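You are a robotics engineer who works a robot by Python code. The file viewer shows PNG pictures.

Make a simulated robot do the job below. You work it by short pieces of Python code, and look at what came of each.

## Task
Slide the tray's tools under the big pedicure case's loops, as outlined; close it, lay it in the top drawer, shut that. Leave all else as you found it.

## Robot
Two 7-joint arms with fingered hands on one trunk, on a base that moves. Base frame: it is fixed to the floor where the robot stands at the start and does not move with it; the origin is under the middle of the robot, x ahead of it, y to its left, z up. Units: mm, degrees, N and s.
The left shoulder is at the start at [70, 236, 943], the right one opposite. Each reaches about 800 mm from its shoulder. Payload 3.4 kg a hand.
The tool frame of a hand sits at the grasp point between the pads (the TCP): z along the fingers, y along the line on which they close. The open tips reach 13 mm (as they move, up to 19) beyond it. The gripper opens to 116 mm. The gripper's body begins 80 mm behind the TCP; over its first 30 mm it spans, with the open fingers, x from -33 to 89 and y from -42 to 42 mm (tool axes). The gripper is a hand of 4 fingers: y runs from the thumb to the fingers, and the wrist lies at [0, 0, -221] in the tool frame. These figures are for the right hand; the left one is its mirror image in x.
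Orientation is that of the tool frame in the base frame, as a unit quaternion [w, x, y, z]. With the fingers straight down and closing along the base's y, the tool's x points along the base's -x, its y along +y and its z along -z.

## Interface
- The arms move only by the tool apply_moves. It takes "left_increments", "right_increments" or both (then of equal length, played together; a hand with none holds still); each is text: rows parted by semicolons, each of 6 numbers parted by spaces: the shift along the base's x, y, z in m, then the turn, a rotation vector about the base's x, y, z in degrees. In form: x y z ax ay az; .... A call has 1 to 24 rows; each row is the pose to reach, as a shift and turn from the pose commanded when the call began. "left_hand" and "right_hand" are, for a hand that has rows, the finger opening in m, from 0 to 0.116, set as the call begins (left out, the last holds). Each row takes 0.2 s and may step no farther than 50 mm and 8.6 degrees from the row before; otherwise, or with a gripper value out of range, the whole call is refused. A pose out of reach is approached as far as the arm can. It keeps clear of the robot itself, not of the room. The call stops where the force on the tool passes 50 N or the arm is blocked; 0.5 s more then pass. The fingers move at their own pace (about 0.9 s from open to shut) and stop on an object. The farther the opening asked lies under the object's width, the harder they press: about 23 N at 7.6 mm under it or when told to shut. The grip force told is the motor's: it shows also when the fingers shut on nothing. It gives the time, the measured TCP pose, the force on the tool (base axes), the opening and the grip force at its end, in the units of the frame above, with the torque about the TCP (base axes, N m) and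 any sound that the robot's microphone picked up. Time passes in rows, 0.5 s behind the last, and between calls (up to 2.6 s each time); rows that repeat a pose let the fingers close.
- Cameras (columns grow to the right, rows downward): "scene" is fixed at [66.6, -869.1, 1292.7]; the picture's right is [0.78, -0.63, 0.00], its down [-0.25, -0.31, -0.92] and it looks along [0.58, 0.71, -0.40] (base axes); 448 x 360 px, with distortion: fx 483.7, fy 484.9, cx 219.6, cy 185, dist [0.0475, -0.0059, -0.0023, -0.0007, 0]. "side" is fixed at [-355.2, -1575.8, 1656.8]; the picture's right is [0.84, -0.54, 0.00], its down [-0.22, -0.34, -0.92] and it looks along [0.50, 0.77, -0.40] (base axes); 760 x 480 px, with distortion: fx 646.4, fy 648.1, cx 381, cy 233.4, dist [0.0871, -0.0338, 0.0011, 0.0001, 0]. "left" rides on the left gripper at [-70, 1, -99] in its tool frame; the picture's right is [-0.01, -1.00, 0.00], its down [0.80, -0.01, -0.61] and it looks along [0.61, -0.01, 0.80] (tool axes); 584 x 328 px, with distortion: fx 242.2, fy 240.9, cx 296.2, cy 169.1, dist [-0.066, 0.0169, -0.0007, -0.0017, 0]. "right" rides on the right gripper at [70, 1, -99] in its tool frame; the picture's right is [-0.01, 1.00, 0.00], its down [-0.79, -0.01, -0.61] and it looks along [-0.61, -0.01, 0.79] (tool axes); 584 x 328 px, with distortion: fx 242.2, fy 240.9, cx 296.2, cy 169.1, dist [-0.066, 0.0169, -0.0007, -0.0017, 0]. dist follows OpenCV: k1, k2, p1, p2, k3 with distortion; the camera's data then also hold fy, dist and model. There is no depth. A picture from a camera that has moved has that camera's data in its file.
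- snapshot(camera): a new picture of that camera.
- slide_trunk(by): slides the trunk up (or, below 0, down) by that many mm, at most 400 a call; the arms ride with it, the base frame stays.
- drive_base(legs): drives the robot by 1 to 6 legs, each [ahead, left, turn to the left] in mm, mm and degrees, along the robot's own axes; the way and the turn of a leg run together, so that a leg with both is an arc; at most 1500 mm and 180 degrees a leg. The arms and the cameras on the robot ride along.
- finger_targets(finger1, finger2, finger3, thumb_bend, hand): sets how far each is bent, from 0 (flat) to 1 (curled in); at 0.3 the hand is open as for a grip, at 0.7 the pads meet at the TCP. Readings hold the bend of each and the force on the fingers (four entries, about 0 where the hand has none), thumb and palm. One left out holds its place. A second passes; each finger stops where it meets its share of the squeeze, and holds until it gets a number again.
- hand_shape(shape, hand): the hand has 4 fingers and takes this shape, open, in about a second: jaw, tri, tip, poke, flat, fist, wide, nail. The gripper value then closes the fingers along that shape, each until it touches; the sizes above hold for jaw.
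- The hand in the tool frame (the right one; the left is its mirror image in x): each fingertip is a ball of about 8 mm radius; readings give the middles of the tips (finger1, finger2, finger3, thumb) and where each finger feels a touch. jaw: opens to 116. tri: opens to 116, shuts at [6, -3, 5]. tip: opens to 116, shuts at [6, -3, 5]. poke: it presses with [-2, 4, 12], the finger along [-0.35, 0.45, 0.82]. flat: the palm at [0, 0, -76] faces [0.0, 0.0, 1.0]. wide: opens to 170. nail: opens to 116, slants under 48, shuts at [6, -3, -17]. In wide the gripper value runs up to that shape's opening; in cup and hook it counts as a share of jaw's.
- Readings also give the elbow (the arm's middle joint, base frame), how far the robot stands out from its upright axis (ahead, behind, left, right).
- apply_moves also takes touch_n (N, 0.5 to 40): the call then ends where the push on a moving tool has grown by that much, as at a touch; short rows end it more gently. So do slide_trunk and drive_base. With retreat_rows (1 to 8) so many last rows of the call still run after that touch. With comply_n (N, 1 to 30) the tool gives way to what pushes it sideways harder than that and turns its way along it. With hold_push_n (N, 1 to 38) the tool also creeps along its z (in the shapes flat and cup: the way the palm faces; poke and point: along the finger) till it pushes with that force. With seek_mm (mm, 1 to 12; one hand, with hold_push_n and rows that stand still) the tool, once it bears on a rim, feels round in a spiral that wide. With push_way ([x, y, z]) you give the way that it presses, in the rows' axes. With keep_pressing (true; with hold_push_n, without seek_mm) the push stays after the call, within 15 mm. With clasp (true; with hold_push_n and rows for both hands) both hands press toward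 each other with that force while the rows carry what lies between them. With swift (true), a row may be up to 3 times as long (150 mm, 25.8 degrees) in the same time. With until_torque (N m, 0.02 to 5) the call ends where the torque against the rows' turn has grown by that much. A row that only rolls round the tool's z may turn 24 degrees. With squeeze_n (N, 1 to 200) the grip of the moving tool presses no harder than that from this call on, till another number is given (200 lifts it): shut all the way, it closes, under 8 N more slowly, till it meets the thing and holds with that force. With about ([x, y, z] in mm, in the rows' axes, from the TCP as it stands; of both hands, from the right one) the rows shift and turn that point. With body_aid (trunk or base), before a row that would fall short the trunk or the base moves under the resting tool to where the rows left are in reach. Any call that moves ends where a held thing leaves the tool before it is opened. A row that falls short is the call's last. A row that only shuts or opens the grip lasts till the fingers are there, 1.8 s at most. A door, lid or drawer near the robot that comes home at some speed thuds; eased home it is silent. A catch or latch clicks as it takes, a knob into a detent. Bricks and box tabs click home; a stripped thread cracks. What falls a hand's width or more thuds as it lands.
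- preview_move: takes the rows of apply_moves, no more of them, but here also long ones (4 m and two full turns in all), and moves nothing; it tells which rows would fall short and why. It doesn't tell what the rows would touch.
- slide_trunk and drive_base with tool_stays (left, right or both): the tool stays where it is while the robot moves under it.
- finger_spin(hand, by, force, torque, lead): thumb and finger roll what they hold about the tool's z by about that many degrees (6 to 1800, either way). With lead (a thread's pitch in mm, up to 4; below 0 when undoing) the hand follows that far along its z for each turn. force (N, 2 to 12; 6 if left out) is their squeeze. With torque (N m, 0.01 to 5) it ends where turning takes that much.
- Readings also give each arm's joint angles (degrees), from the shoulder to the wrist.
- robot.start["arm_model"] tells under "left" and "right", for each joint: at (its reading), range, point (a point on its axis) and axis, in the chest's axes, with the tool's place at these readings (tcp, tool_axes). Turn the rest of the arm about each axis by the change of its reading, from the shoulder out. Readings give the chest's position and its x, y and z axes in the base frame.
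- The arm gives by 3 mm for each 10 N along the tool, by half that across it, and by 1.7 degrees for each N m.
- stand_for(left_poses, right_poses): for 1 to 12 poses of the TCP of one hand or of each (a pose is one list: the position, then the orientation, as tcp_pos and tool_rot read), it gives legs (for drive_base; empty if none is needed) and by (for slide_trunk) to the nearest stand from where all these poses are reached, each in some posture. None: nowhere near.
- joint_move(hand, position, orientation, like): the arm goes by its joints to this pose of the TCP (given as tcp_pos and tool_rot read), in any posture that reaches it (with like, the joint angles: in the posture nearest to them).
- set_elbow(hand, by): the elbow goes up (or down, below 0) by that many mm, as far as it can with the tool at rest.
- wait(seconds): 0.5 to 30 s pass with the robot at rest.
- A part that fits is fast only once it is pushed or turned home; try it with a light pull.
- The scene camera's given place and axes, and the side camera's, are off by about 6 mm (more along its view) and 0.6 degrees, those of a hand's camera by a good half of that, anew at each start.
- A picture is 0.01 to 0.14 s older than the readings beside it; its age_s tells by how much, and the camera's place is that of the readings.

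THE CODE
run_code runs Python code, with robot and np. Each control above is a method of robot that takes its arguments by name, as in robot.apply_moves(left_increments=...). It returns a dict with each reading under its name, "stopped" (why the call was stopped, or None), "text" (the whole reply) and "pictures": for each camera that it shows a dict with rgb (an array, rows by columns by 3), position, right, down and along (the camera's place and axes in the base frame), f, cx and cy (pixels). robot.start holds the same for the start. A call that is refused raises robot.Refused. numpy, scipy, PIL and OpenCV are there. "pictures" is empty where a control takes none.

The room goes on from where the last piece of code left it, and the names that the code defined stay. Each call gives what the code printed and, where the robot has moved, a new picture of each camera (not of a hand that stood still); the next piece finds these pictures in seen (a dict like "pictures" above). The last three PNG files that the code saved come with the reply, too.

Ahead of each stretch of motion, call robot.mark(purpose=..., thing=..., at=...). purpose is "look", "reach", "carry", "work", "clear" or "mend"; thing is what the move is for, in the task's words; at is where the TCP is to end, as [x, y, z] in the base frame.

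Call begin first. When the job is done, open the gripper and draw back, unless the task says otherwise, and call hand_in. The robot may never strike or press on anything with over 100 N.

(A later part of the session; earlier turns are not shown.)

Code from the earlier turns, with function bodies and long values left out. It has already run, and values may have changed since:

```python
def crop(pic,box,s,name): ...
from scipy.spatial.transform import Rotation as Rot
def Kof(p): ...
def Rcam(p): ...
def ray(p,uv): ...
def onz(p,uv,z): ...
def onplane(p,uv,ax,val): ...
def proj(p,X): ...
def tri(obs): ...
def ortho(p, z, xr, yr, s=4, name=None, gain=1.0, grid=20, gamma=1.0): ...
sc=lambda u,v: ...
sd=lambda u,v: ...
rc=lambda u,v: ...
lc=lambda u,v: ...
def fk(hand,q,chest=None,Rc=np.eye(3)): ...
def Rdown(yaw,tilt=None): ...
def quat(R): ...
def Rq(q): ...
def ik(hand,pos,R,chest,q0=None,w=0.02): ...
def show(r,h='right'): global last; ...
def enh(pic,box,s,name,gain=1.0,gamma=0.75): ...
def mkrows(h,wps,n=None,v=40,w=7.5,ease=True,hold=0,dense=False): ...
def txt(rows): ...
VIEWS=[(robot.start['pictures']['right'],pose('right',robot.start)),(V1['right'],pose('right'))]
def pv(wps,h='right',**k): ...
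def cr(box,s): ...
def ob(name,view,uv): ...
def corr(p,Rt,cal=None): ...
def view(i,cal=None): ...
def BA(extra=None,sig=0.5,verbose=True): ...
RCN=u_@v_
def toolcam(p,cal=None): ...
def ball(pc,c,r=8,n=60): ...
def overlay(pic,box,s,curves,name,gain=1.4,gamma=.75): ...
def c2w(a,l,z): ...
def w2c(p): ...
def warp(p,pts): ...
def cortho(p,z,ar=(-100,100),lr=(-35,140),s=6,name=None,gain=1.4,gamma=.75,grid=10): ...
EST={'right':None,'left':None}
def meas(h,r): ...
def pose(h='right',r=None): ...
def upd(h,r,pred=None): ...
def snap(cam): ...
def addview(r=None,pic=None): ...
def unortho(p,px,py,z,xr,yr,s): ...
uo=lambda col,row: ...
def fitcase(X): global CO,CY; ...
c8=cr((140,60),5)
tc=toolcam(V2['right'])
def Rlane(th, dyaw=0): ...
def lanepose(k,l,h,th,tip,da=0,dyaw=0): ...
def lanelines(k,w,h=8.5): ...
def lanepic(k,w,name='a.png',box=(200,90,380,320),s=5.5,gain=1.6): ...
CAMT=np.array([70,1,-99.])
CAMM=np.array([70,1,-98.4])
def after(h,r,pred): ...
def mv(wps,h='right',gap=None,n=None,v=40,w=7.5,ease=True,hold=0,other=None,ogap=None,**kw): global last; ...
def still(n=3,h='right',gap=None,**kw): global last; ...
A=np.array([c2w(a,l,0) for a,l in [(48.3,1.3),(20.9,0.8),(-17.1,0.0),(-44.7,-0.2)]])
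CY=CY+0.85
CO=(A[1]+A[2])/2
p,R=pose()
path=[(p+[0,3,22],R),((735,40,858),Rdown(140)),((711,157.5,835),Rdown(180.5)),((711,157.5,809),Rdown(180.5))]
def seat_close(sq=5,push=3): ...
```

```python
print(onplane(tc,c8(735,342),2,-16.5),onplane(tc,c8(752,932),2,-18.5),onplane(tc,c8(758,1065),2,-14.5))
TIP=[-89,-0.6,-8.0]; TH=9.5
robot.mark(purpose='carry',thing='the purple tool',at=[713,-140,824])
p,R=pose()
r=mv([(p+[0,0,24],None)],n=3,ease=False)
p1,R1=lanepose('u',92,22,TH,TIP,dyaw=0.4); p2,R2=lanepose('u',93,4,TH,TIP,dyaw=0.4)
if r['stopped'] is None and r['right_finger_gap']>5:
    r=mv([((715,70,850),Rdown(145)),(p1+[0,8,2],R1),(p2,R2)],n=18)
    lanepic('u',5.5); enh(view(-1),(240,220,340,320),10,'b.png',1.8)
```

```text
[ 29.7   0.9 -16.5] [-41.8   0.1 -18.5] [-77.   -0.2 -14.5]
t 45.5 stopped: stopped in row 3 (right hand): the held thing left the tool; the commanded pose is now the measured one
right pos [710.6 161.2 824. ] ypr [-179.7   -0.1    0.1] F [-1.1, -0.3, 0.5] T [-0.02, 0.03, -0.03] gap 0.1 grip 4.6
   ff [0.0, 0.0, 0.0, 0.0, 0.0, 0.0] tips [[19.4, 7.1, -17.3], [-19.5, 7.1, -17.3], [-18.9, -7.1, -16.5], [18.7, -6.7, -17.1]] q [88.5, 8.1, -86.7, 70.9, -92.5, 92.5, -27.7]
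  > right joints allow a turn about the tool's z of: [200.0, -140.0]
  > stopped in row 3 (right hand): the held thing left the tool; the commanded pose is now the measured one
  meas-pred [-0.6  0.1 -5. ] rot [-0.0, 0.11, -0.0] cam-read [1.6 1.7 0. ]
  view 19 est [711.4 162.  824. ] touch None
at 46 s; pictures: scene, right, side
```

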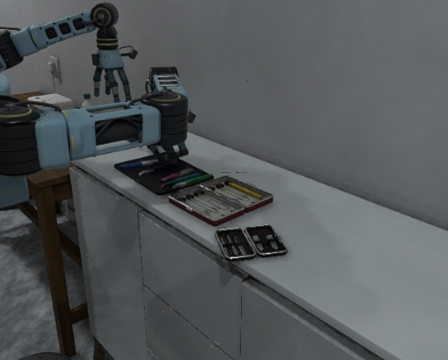

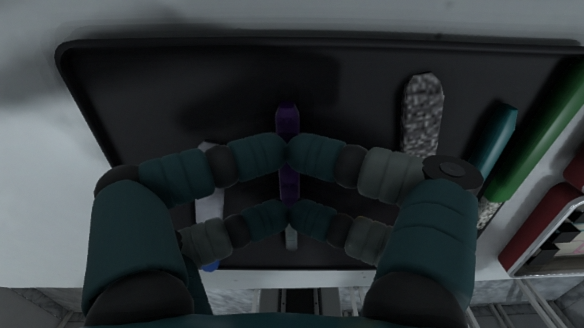

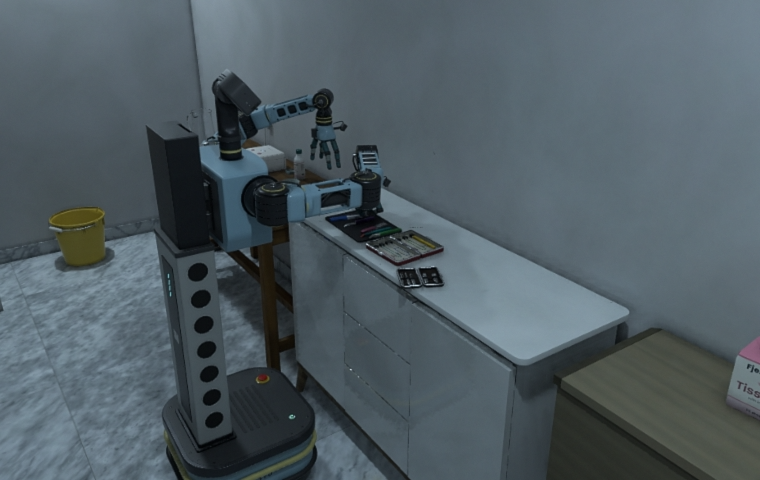

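```python
enh(view(-1),(200,80,380,270),6,'a.png',2.2)
enh(view(18),(230,100,350,290),7,'b.png',2.6)
enh(snap('scene'),(120,130,230,200),10,'c.png',1.8)
```

```text
at 46 s; pictures: a.png, b.png, c.png
```

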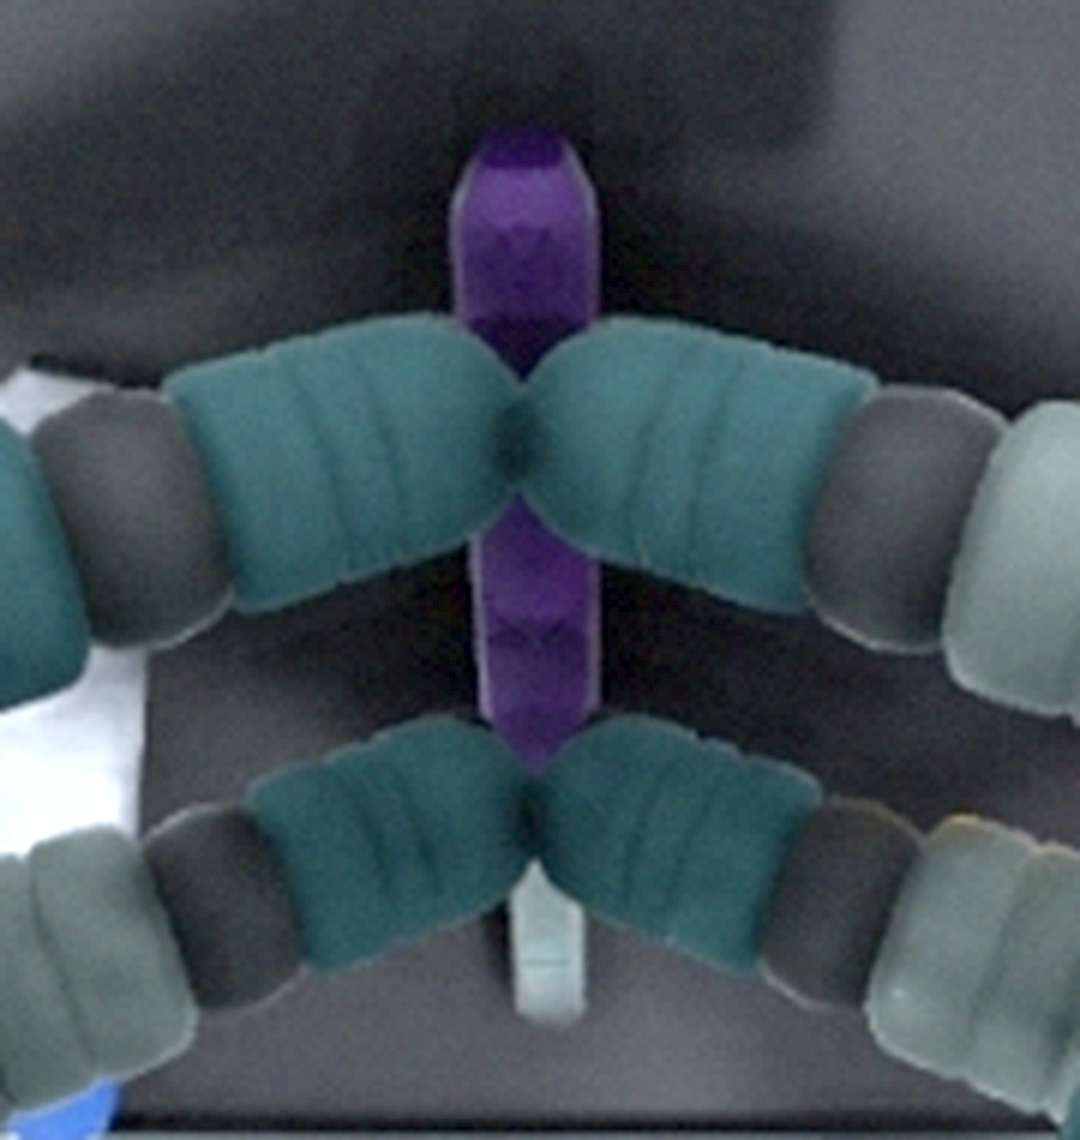

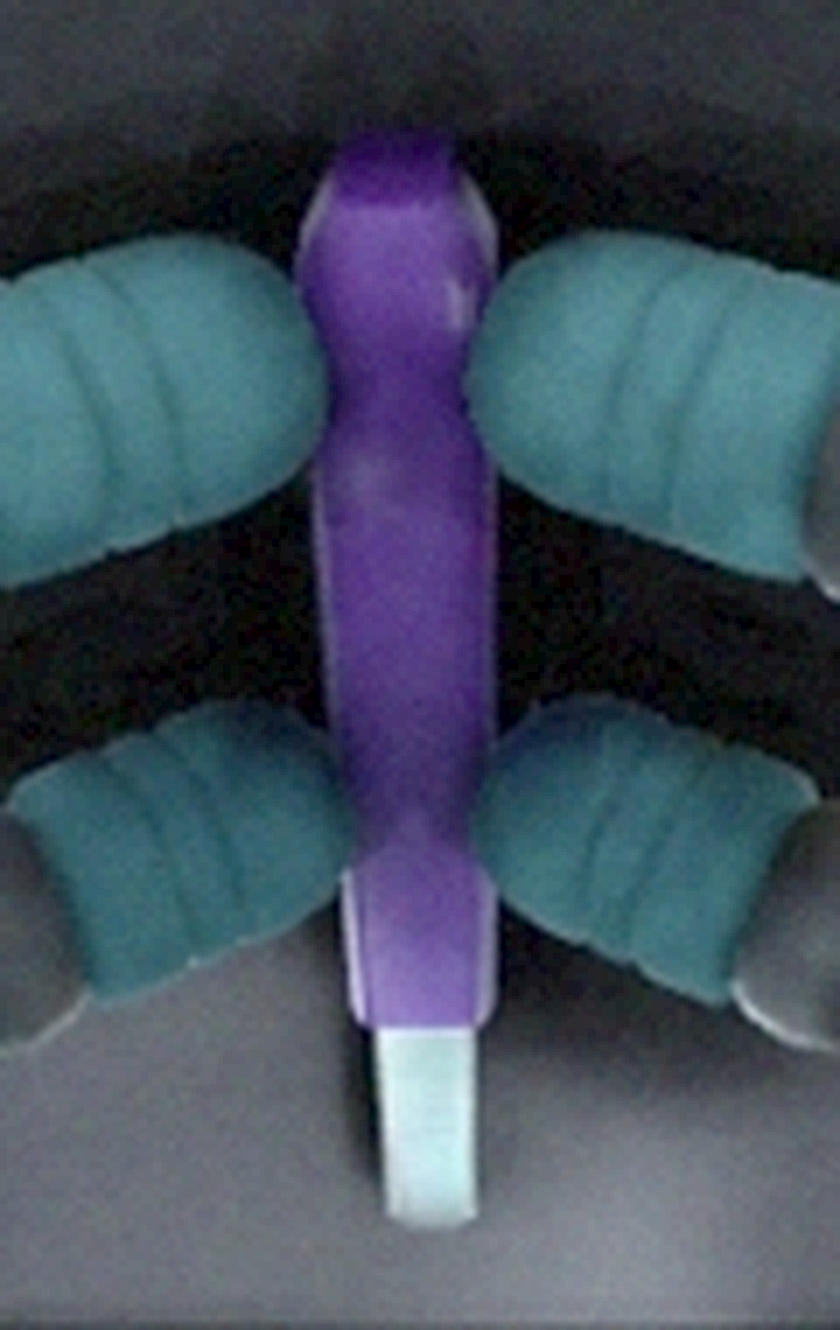

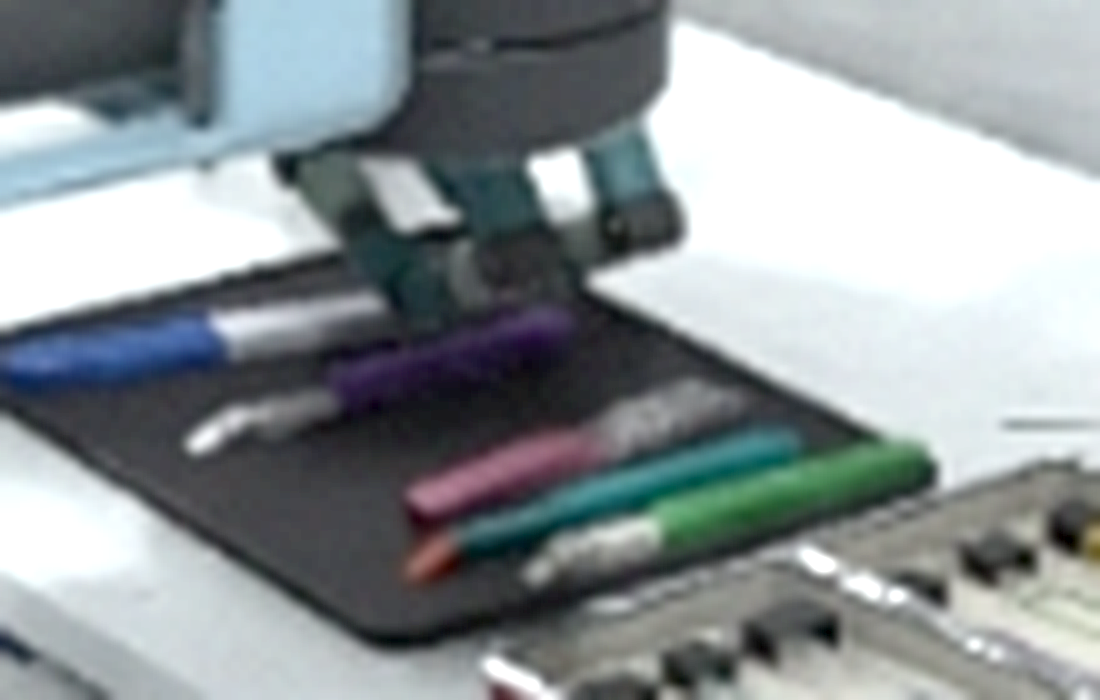

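```python
robot.mark(purpose='mend',thing='the purple tool on the tray',at=[711,162,804])
r=mv([((711,162,820),None),((711,162,806),None)],n=5,gap=20)
r=still(3,hold_push_n=6)
r=still(3,gap=0,squeeze_n=12,hold_push_n=6)
enh(view(-1),(230,100,350,290),7,'b.png',2.6)
```

```text
t 47.0 stopped: None
right pos [710.3 161.9 805.6] ypr [-179.7   -0.     0.1] F [-0.3, 0.1, 0.8] T [-0.04, 0.0, 0.01] gap 19.2 grip 0.0
   ff [0.0, 0.3, 0.5, 0.0, 0.0, 0.1] tips [[19.8, 18.1, -16.5], [-18.8, 18.1, -16.7], [-19.3, -17.6, -16.8], [19.5, -18.1, -17.3]] q [86.9, 8.3, -87.8, 71.2, -93.6, 90.8, -27.6]
  > right joints allow a turn about the tool's z of: [200.0, -140.0]
  meas-pred [-0.2 -0.2  0.1] rot [0.0, -0.11, 0.0] cam-read [ 1.  -0.2  1. ]
  view 20 est [710.9 161.9 806.1] touch [None, [-16.7, 15.0, -7.9], [-17.4, -16.0, -8.1], None]
t 48.0 stopped: None
right pos [711.2 161.  805.8] ypr [-179.5    0.     0. ] F [0.4, 1.8, 4.1] T [0.06, -0.05, -0.01] gap 20.7 grip 0.0
   ff [0.7, 0.3, 0.0, 0.0, 3.4, 0.0] tips [[19.9, 18.4, -18.5], [-18.4, 18.0, -18.4], [-19.0, -17.9, -17.4], [19.3, -18.3, -17.9]] q [86.8, 8.5, -87.9, 71.5, -93.7, 90.5, -27.6]
  > right joints allow a turn about the tool's z of: [200.0, -140.0]
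  meas-pred [ 0.2 -0.2 -0.4] rot [0.11, -0.05, 0.11] cam-read [-0.3  1.3 -0.2]
  view 21 est [711.  161.8 805.8] touch [[17.7, 15.0, -8.9], None, None, [19.4, -15.4, -8.9]]
  meanF [0.47, 0.64, 3.58]
t 49.3 stopped: None
right pos [710.3 161.3 804. ] ypr [-179.5   -0.1    0.1] F [-0.2, 0.3, 2.6] T [-0.01, 0.01, 0.02] gap 8.3 grip 12.2
   ff [10.1, 9.9, 9.0, 0.1, 9.2, 0.1] tips [[19.3, 12.2, -18.7], [-19.5, 10.3, -19.1], [-18.7, -11.0, -19.0], [19.2, -9.5, -19.5]] q [86.7, 8.3, -87.9, 71.2, -93.7, 90.5, -27.7]
  > right joints allow a turn about the tool's z of: [200.0, -140.0]
  meas-pred [-0.4 -0.3 -1.8] rot [-0.07, 0.1, 0.05] cam-read [0.6 0.3 0.1]
  view 22 est [710.6 161.5 804.1] touch [[18.7, 5.5, -17.9], [-18.3, 5.8, -17.9], [-19.3, -4.8, -17.8], [19.8, -4.8, -18.5]]
  meanF [0.04, -0.57, 4.66]
at 49 s; pictures: scene, right, side, b.png
```

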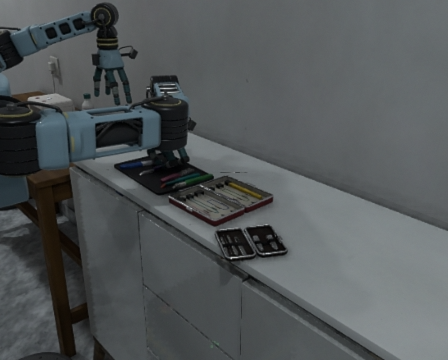

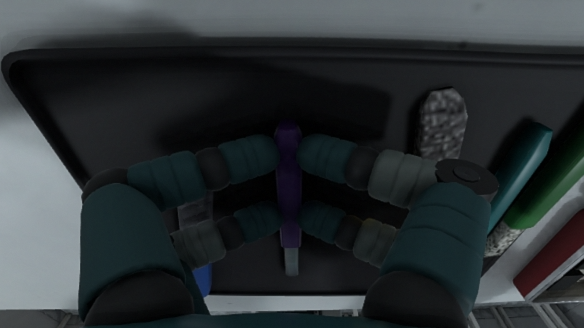

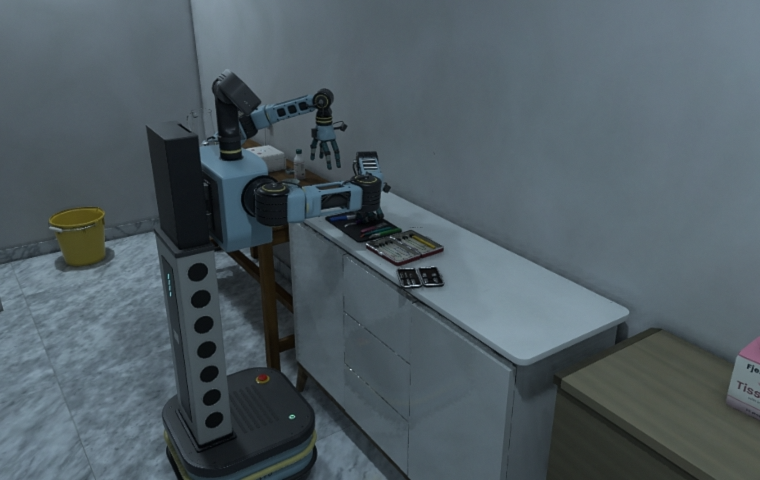

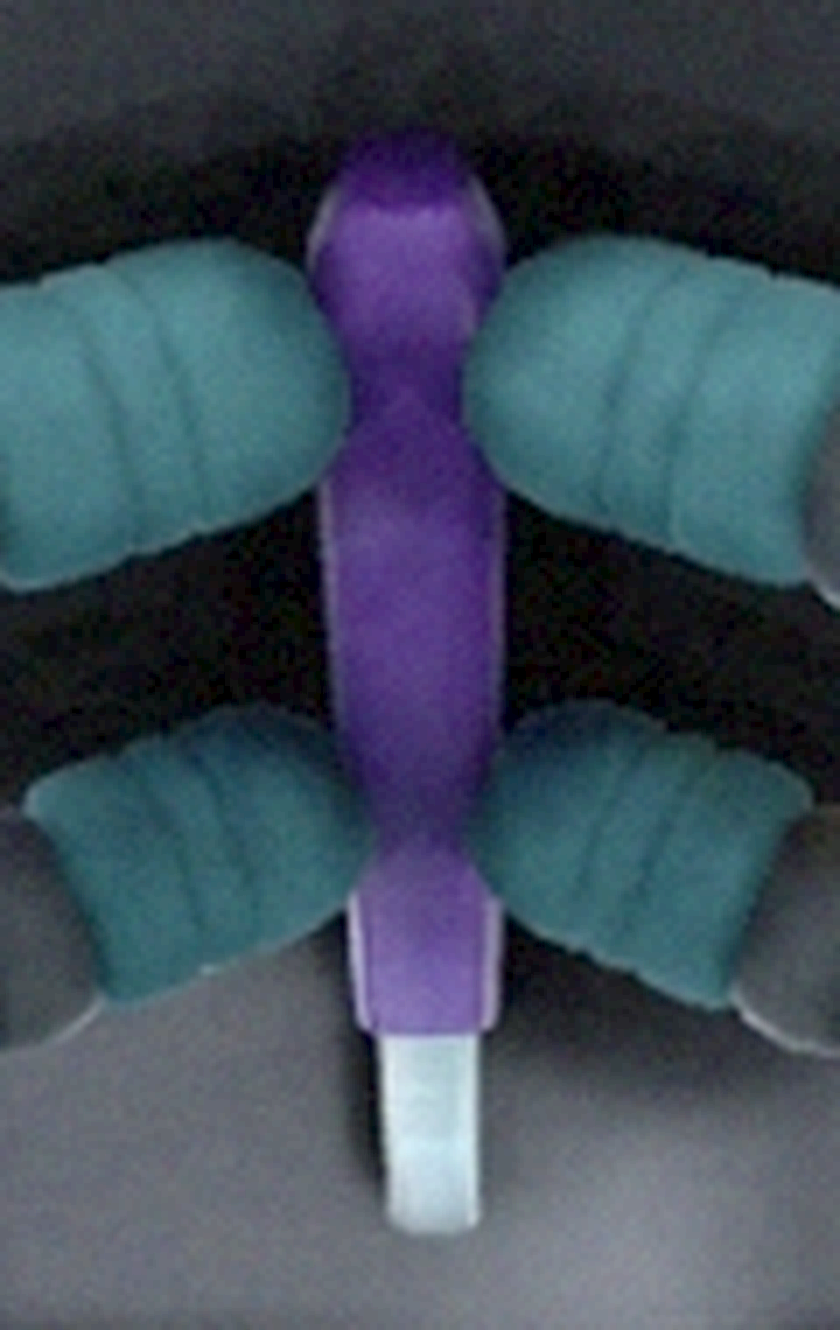

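```python
robot.mark(purpose='carry',thing='the purple tool',at=[713,-140,824])
p,R=pose()
r=robot.apply_moves(right_increments='0 0 .001 0 0 0;0 0 .003 0 0 0;0 0 .006 0 0 0;0 0 .010 0 0 0'); show(r); after('right',r,(p+[0,0,10],R))
enh(view(-1),(230,100,350,290),7,'b.png',2.6)
```

```text
t 50.6 stopped: None
right pos [711.  162.  811.8] ypr [-179.5   -0.2    0.1] F [-0.5, -0.1, 0.3] T [0.01, 0.03, 0.01] gap 8.3 grip 12.2
   ff [9.0, 8.7, 8.8, 0.0, 9.1, 0.1] tips [[19.3, 12.2, -18.7], [-19.5, 10.3, -19.1], [-18.7, -11.0, -19.0], [19.2, -9.5, -19.5]] q [87.3, 8.2, -87.5, 71.1, -93.2, 91.2, -27.6]
  > right joints allow a turn about the tool's z of: [200.0, -140.0]
  meas-pred [ 0.8  0.3 -2.9] rot [-0.0, 0.11, -0.0] cam-read [ 0.7 -0.4 -1.3]
  view 23 est [711.4 161.8 811.1] touch [[19.2, 5.8, -18.6], [-19.1, 5.5, -18.2], [-19.3, -5.6, -17.9], [18.7, -4.4, -18.4]]
at 51 s; pictures: scene, right, side, b.png
```

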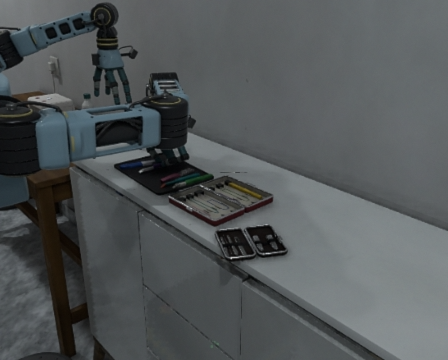

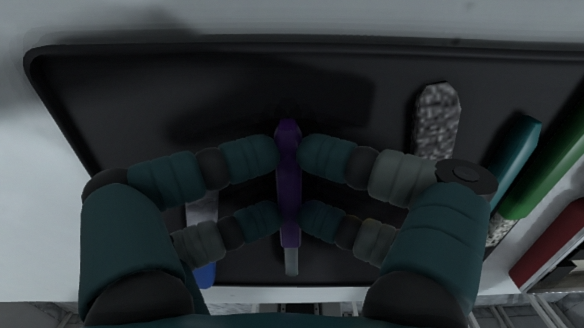

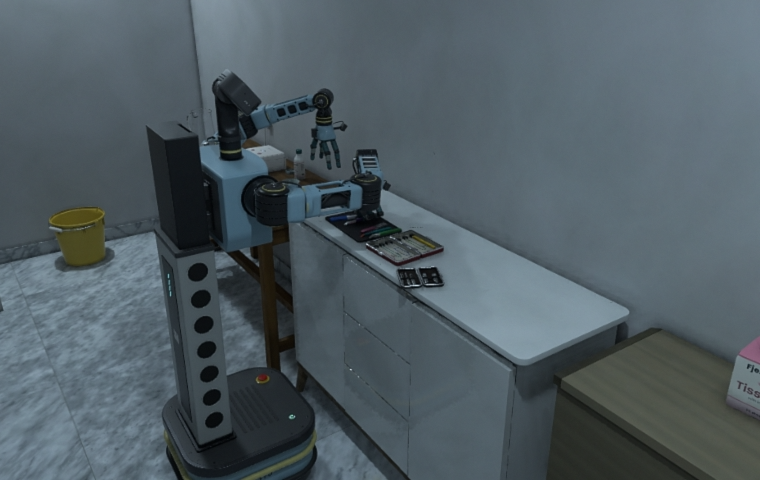

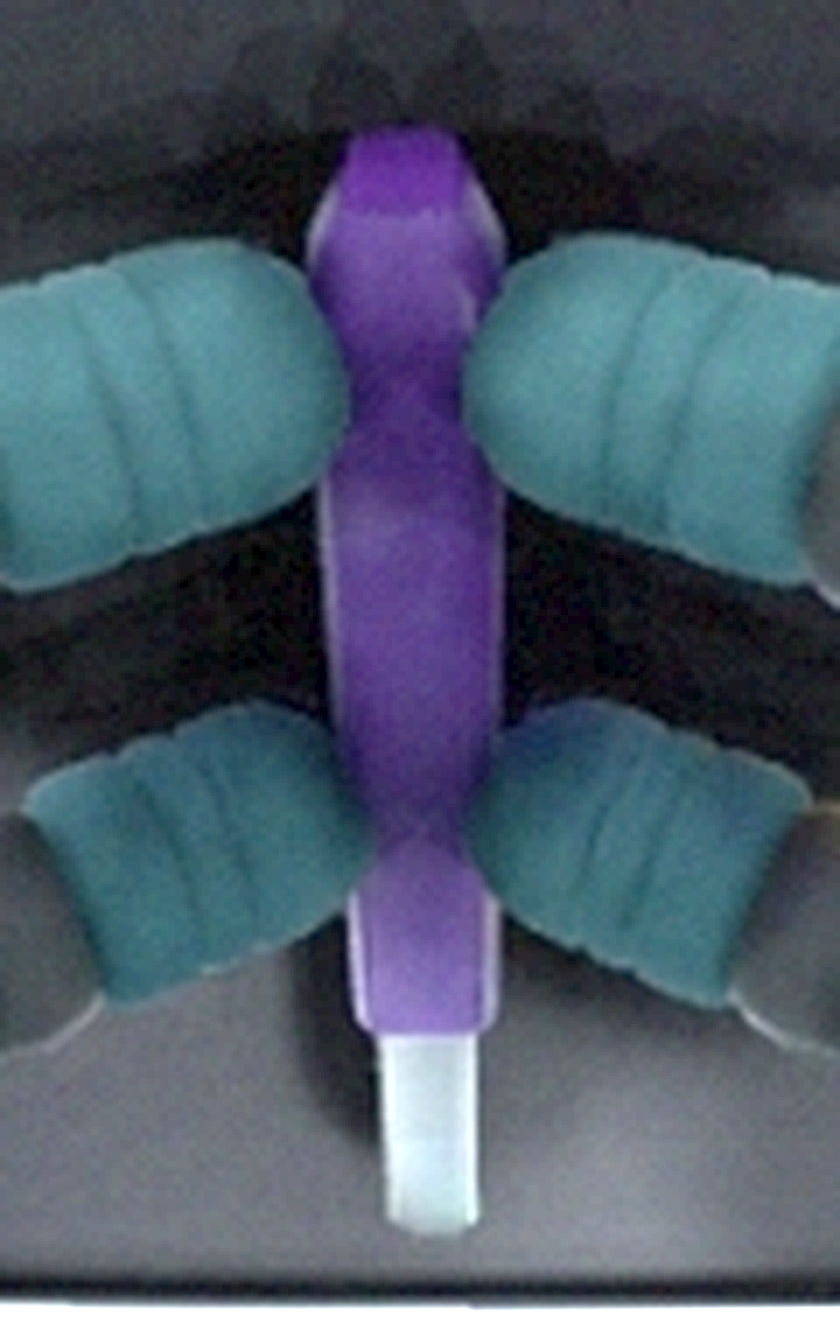

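```python
TIP=[-88.5,-0.3,-9.0]; TH=9.5
p,R=pose()
p1,R1=lanepose('u',92,22,TH,TIP,dyaw=0.4); p2,R2=lanepose('u',93,4.5,TH,TIP,dyaw=0.4)
r=mv([(p+[0,-2,22],R),((715,70,846),Rdown(145)),(p1+[0,8,2],R1),(p2,R2)],n=21)
lanepic('u',5.5); enh(view(-1),(240,220,340,320),10,'b.png',1.8)
```

```text
t 56.0 stopped: None
right pos [ 712.5 -139.8  826.7] ypr [93.9  9.6  0. ] F [-0.1, -0.5, -0.4] T [0.03, -0.02, -0.04] gap 8.0 grip 11.9
   ff [8.4, 8.7, 8.9, 0.1, 8.3, 0.0] tips [[19.0, 10.6, -19.2], [-19.5, 10.3, -19.1], [-18.7, -11.0, -19.0], [18.4, -11.3, -17.8]] q [88.3, 51.6, -86.9, 93.0, -98.7, 97.5, 36.8]
  > right joints allow a turn about the tool's z of: [130.0, -210.0]
  meas-pred [-0.1 -2.8  2.3] rot [-0.08, -0.0, -0.01] cam-read [ 2.6 -0.1 -0.3]
  view 24 est [ 713.8 -139.9  826.6] touch [[19.3, 5.8, -17.8], [-19.1, 5.9, -17.9], [-18.1, -4.9, -17.6], [19.6, -4.8, -18.5]]
at 56 s; pictures: scene, right, side, a.png, b.png
```

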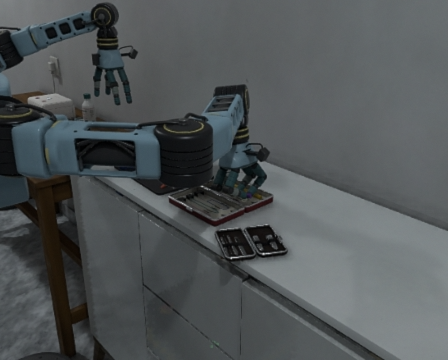

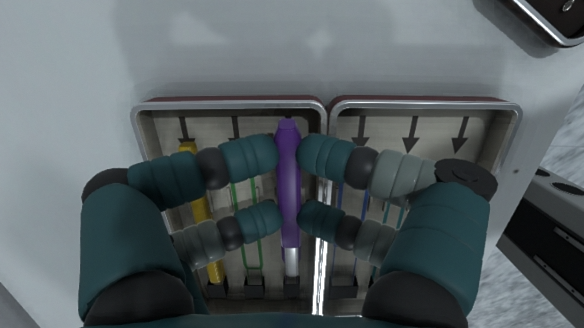

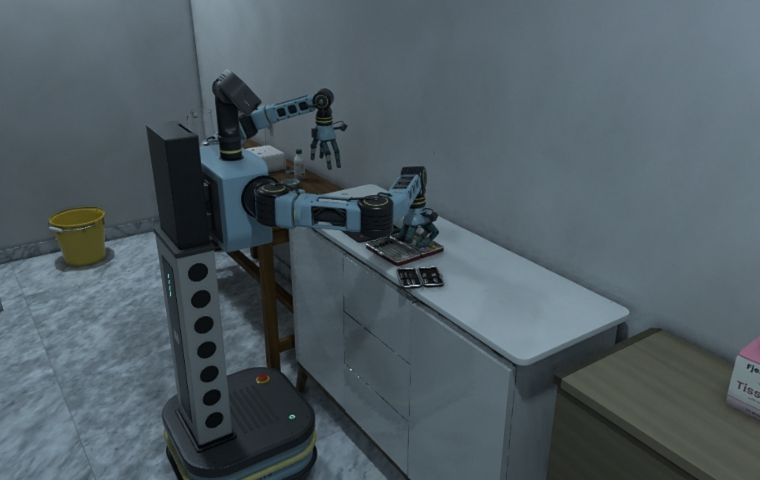

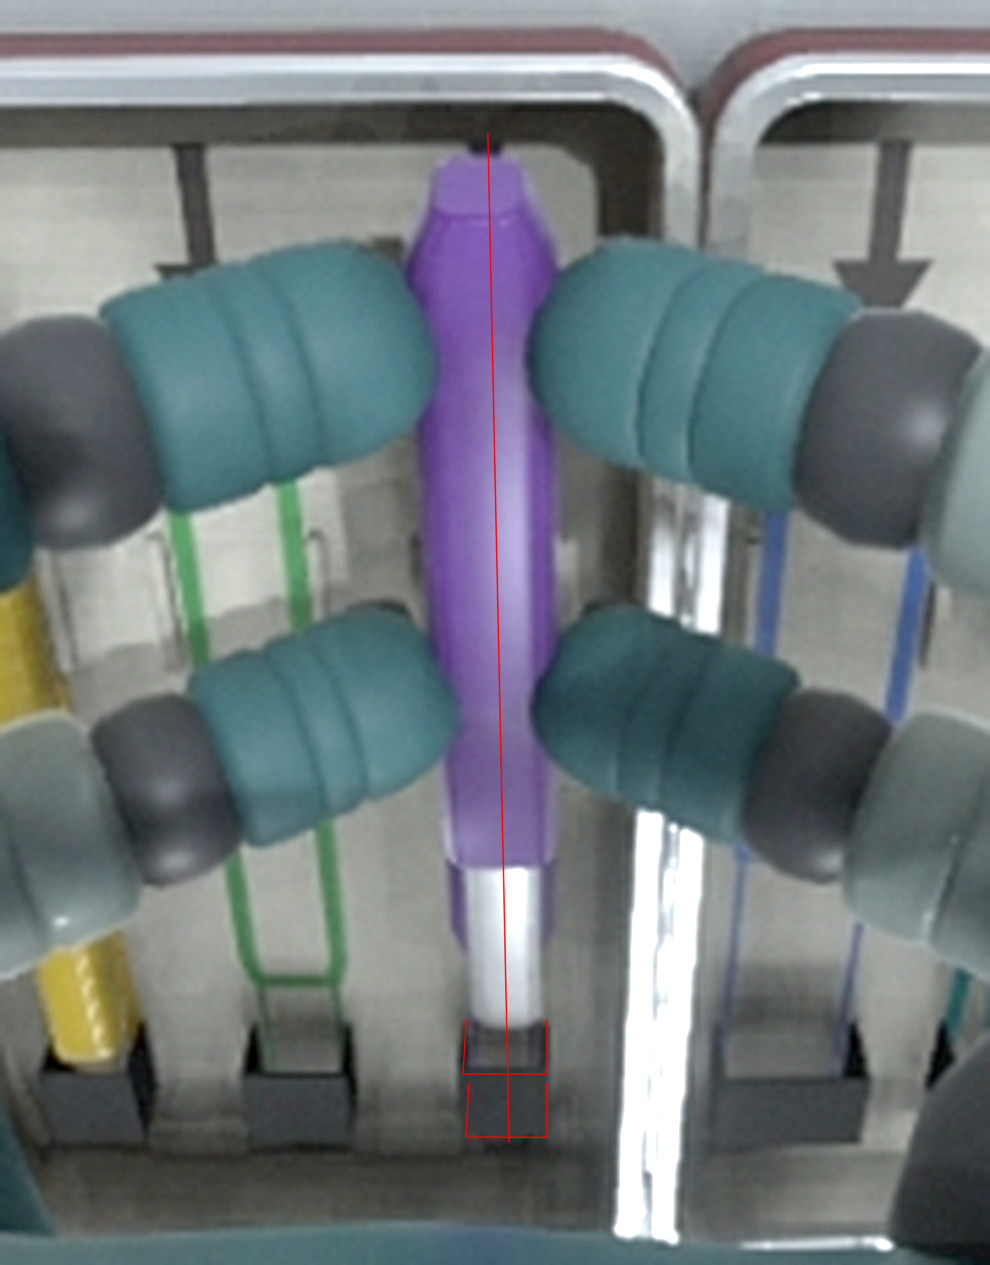

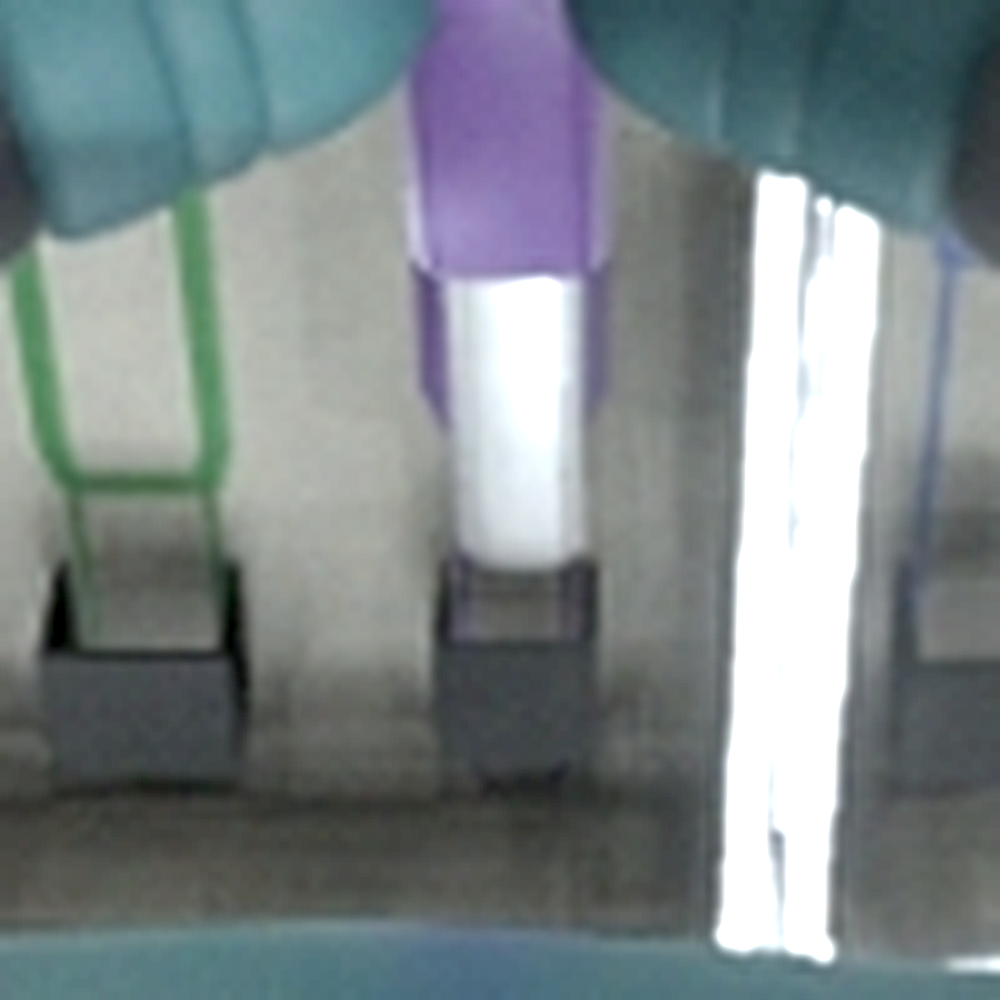

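```python
robot.mark(purpose='work',thing='the purple tool under its loop',at=[713,-124,821])
pa,Ra=lanepose('u',95,1.0,TH,TIP,da=0.3,dyaw=0.4); pb,Rb=lanepose('u',107,0.8,TH,TIP,da=0.3,dyaw=0.4)
print(pose()[0],pa,pb)
r=mv([(pa,Ra),(pb,Rb)],v=3.5,ease=False,touch_n=1.8)
p,R=pose(); print('tip',w2c(p+R@TIP))
lanepic('u',5.5); enh(view(-1),(240,220,340,320),10,'b.png',1.8)
```

```text
[ 713.8 -139.9  826.6] [ 714.1 -135.   820.7] [ 713.4 -123.   820.5]
t 57.7 stopped: None
right pos [ 713.6 -121.8  820. ] ypr [93.9  9.6  0. ] F [0.4, 0.0, 1.4] T [0.02, 0.03, -0.01] gap 8.0 grip 12.4
   ff [8.4, 10.5, 9.2, 0.1, 8.5, 0.0] tips [[19.0, 10.6, -19.2], [-19.5, 10.3, -19.1], [-18.7, -11.0, -19.0], [18.4, -11.3, -17.8]] q [87.5, 49.6, -87.0, 93.6, -99.0, 97.2, 39.4]
  > right joints allow a turn about the tool's z of: [130.0, -210.0]
  meas-pred [-0.2  1.3 -0.2] rot [-0.08, -0.0, -0.01] cam-read [-0.9  0.2  0.7]
  view 25 est [ 713.2 -122.2  820.4] touch [[18.5, 5.9, -17.2], [-19.1, 6.5, -16.9], [-18.9, -4.9, -17.4], [19.1, -5.3, -18.5]]
tip [ 19.3 107.8 814.6]
at 58 s; pictures: scene, right, side, a.png, b.png
```

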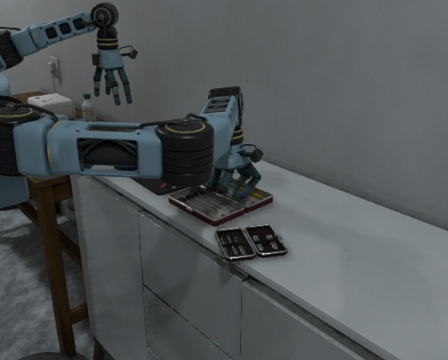

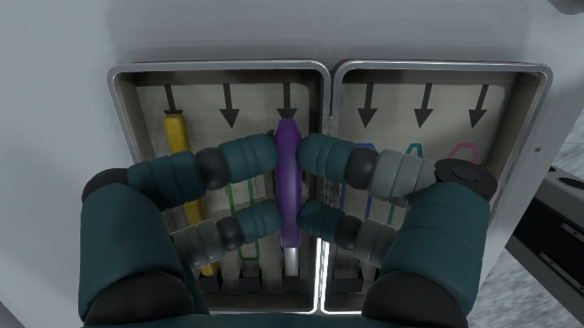

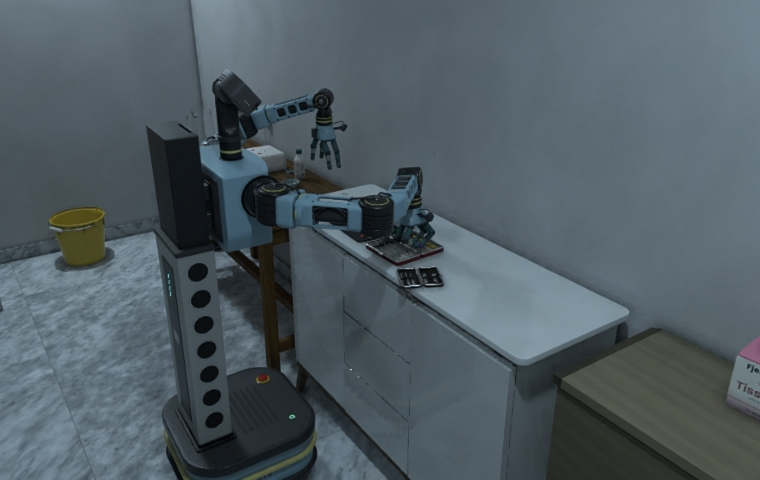

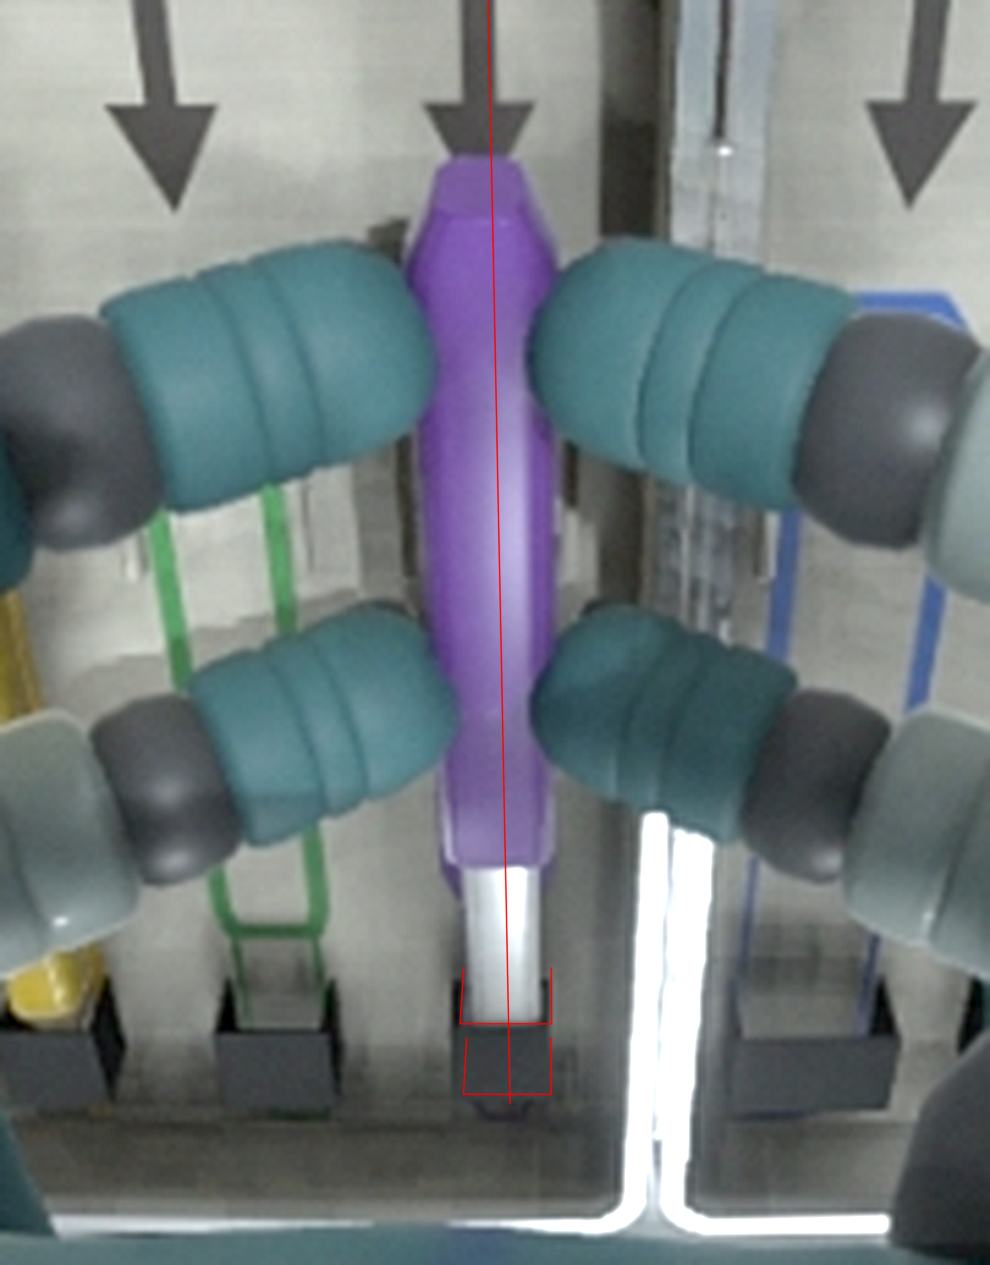

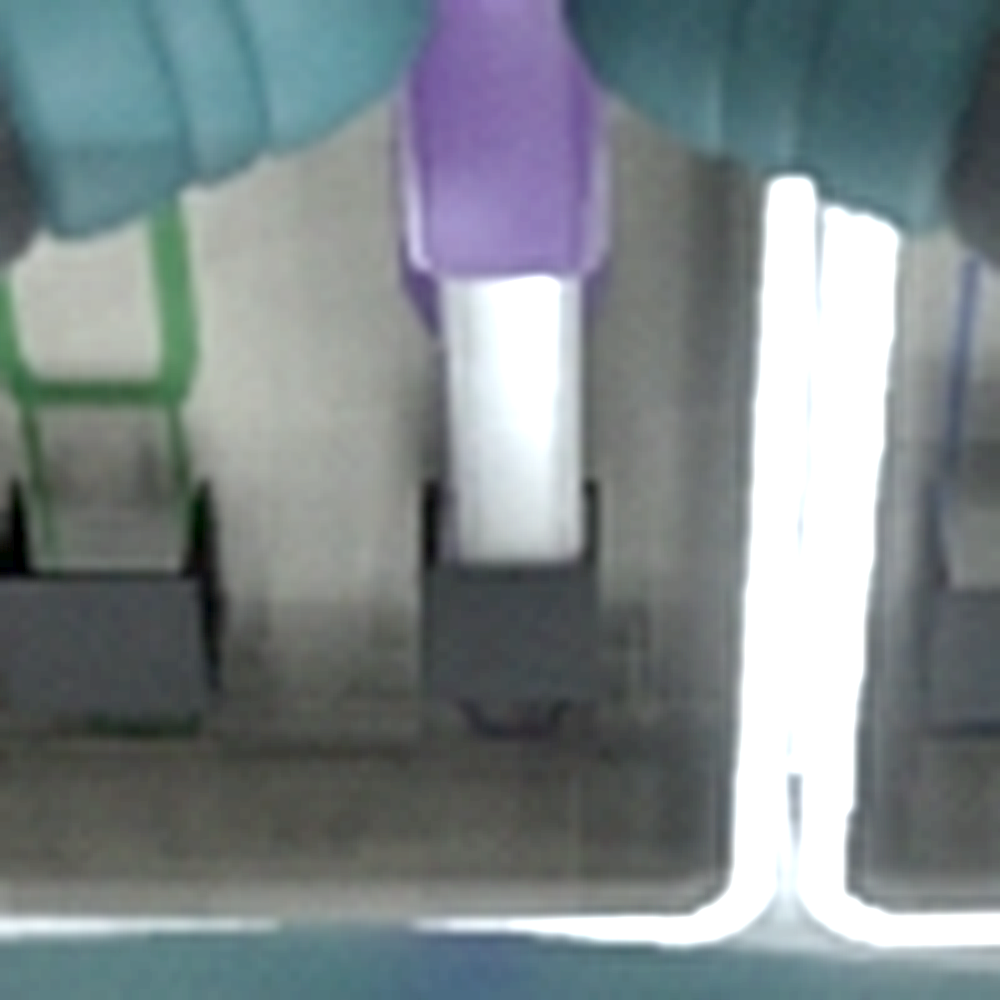

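```python
def release(gap,up=26):
    global last
    p,R=pose()
    zs=[0.5,1.5,3,9,18,up]
    r=robot.apply_moves(right_increments=txt([[0,0,z/1000,0,0,0] for z in zs]),right_hand=gap/1000); show(r); after('right',r,(p+[0,0,up],R))
robot.mark(purpose='clear',thing='the purple tool',at=[713,-122,846])
release(16)
cortho(view(-1),818,ar=(-100,100),lr=(-35,140),s=6,name='a.png',gain=1.7)
enh(view(-1),(150,40,430,300),5,'b.png',1.7)
```

```text
t 60.1 stopped: None
right pos [ 713.  -120.4  846.5] ypr [93.9  9.6  0. ] F [0.2, 0.4, -0.1] T [0.02, 0.01, -0.02] gap 15.4 grip 0.0
   ff [0.0, 0.0, 0.0, 0.0, 0.0, 0.0] tips [[19.4, 16.1, -17.4], [-18.6, 16.1, -16.9], [-18.2, -15.3, -16.7], [18.9, -16.5, -17.4]] q [89.8, 49.3, -85.6, 93.3, -97.5, 100.2, 39.1]
  > right joints allow a turn about the tool's z of: [130.0, -210.0]
  meas-pred [ 0.   2.2 -0.3] rot [-0.03, -0.0, -0.0] cam-read [ 0.5  0.8 -0.8]
  view 26 est [ 713.3 -120.   846.1] touch None
at 60 s; pictures: scene, right, side, a.png, b.png
```

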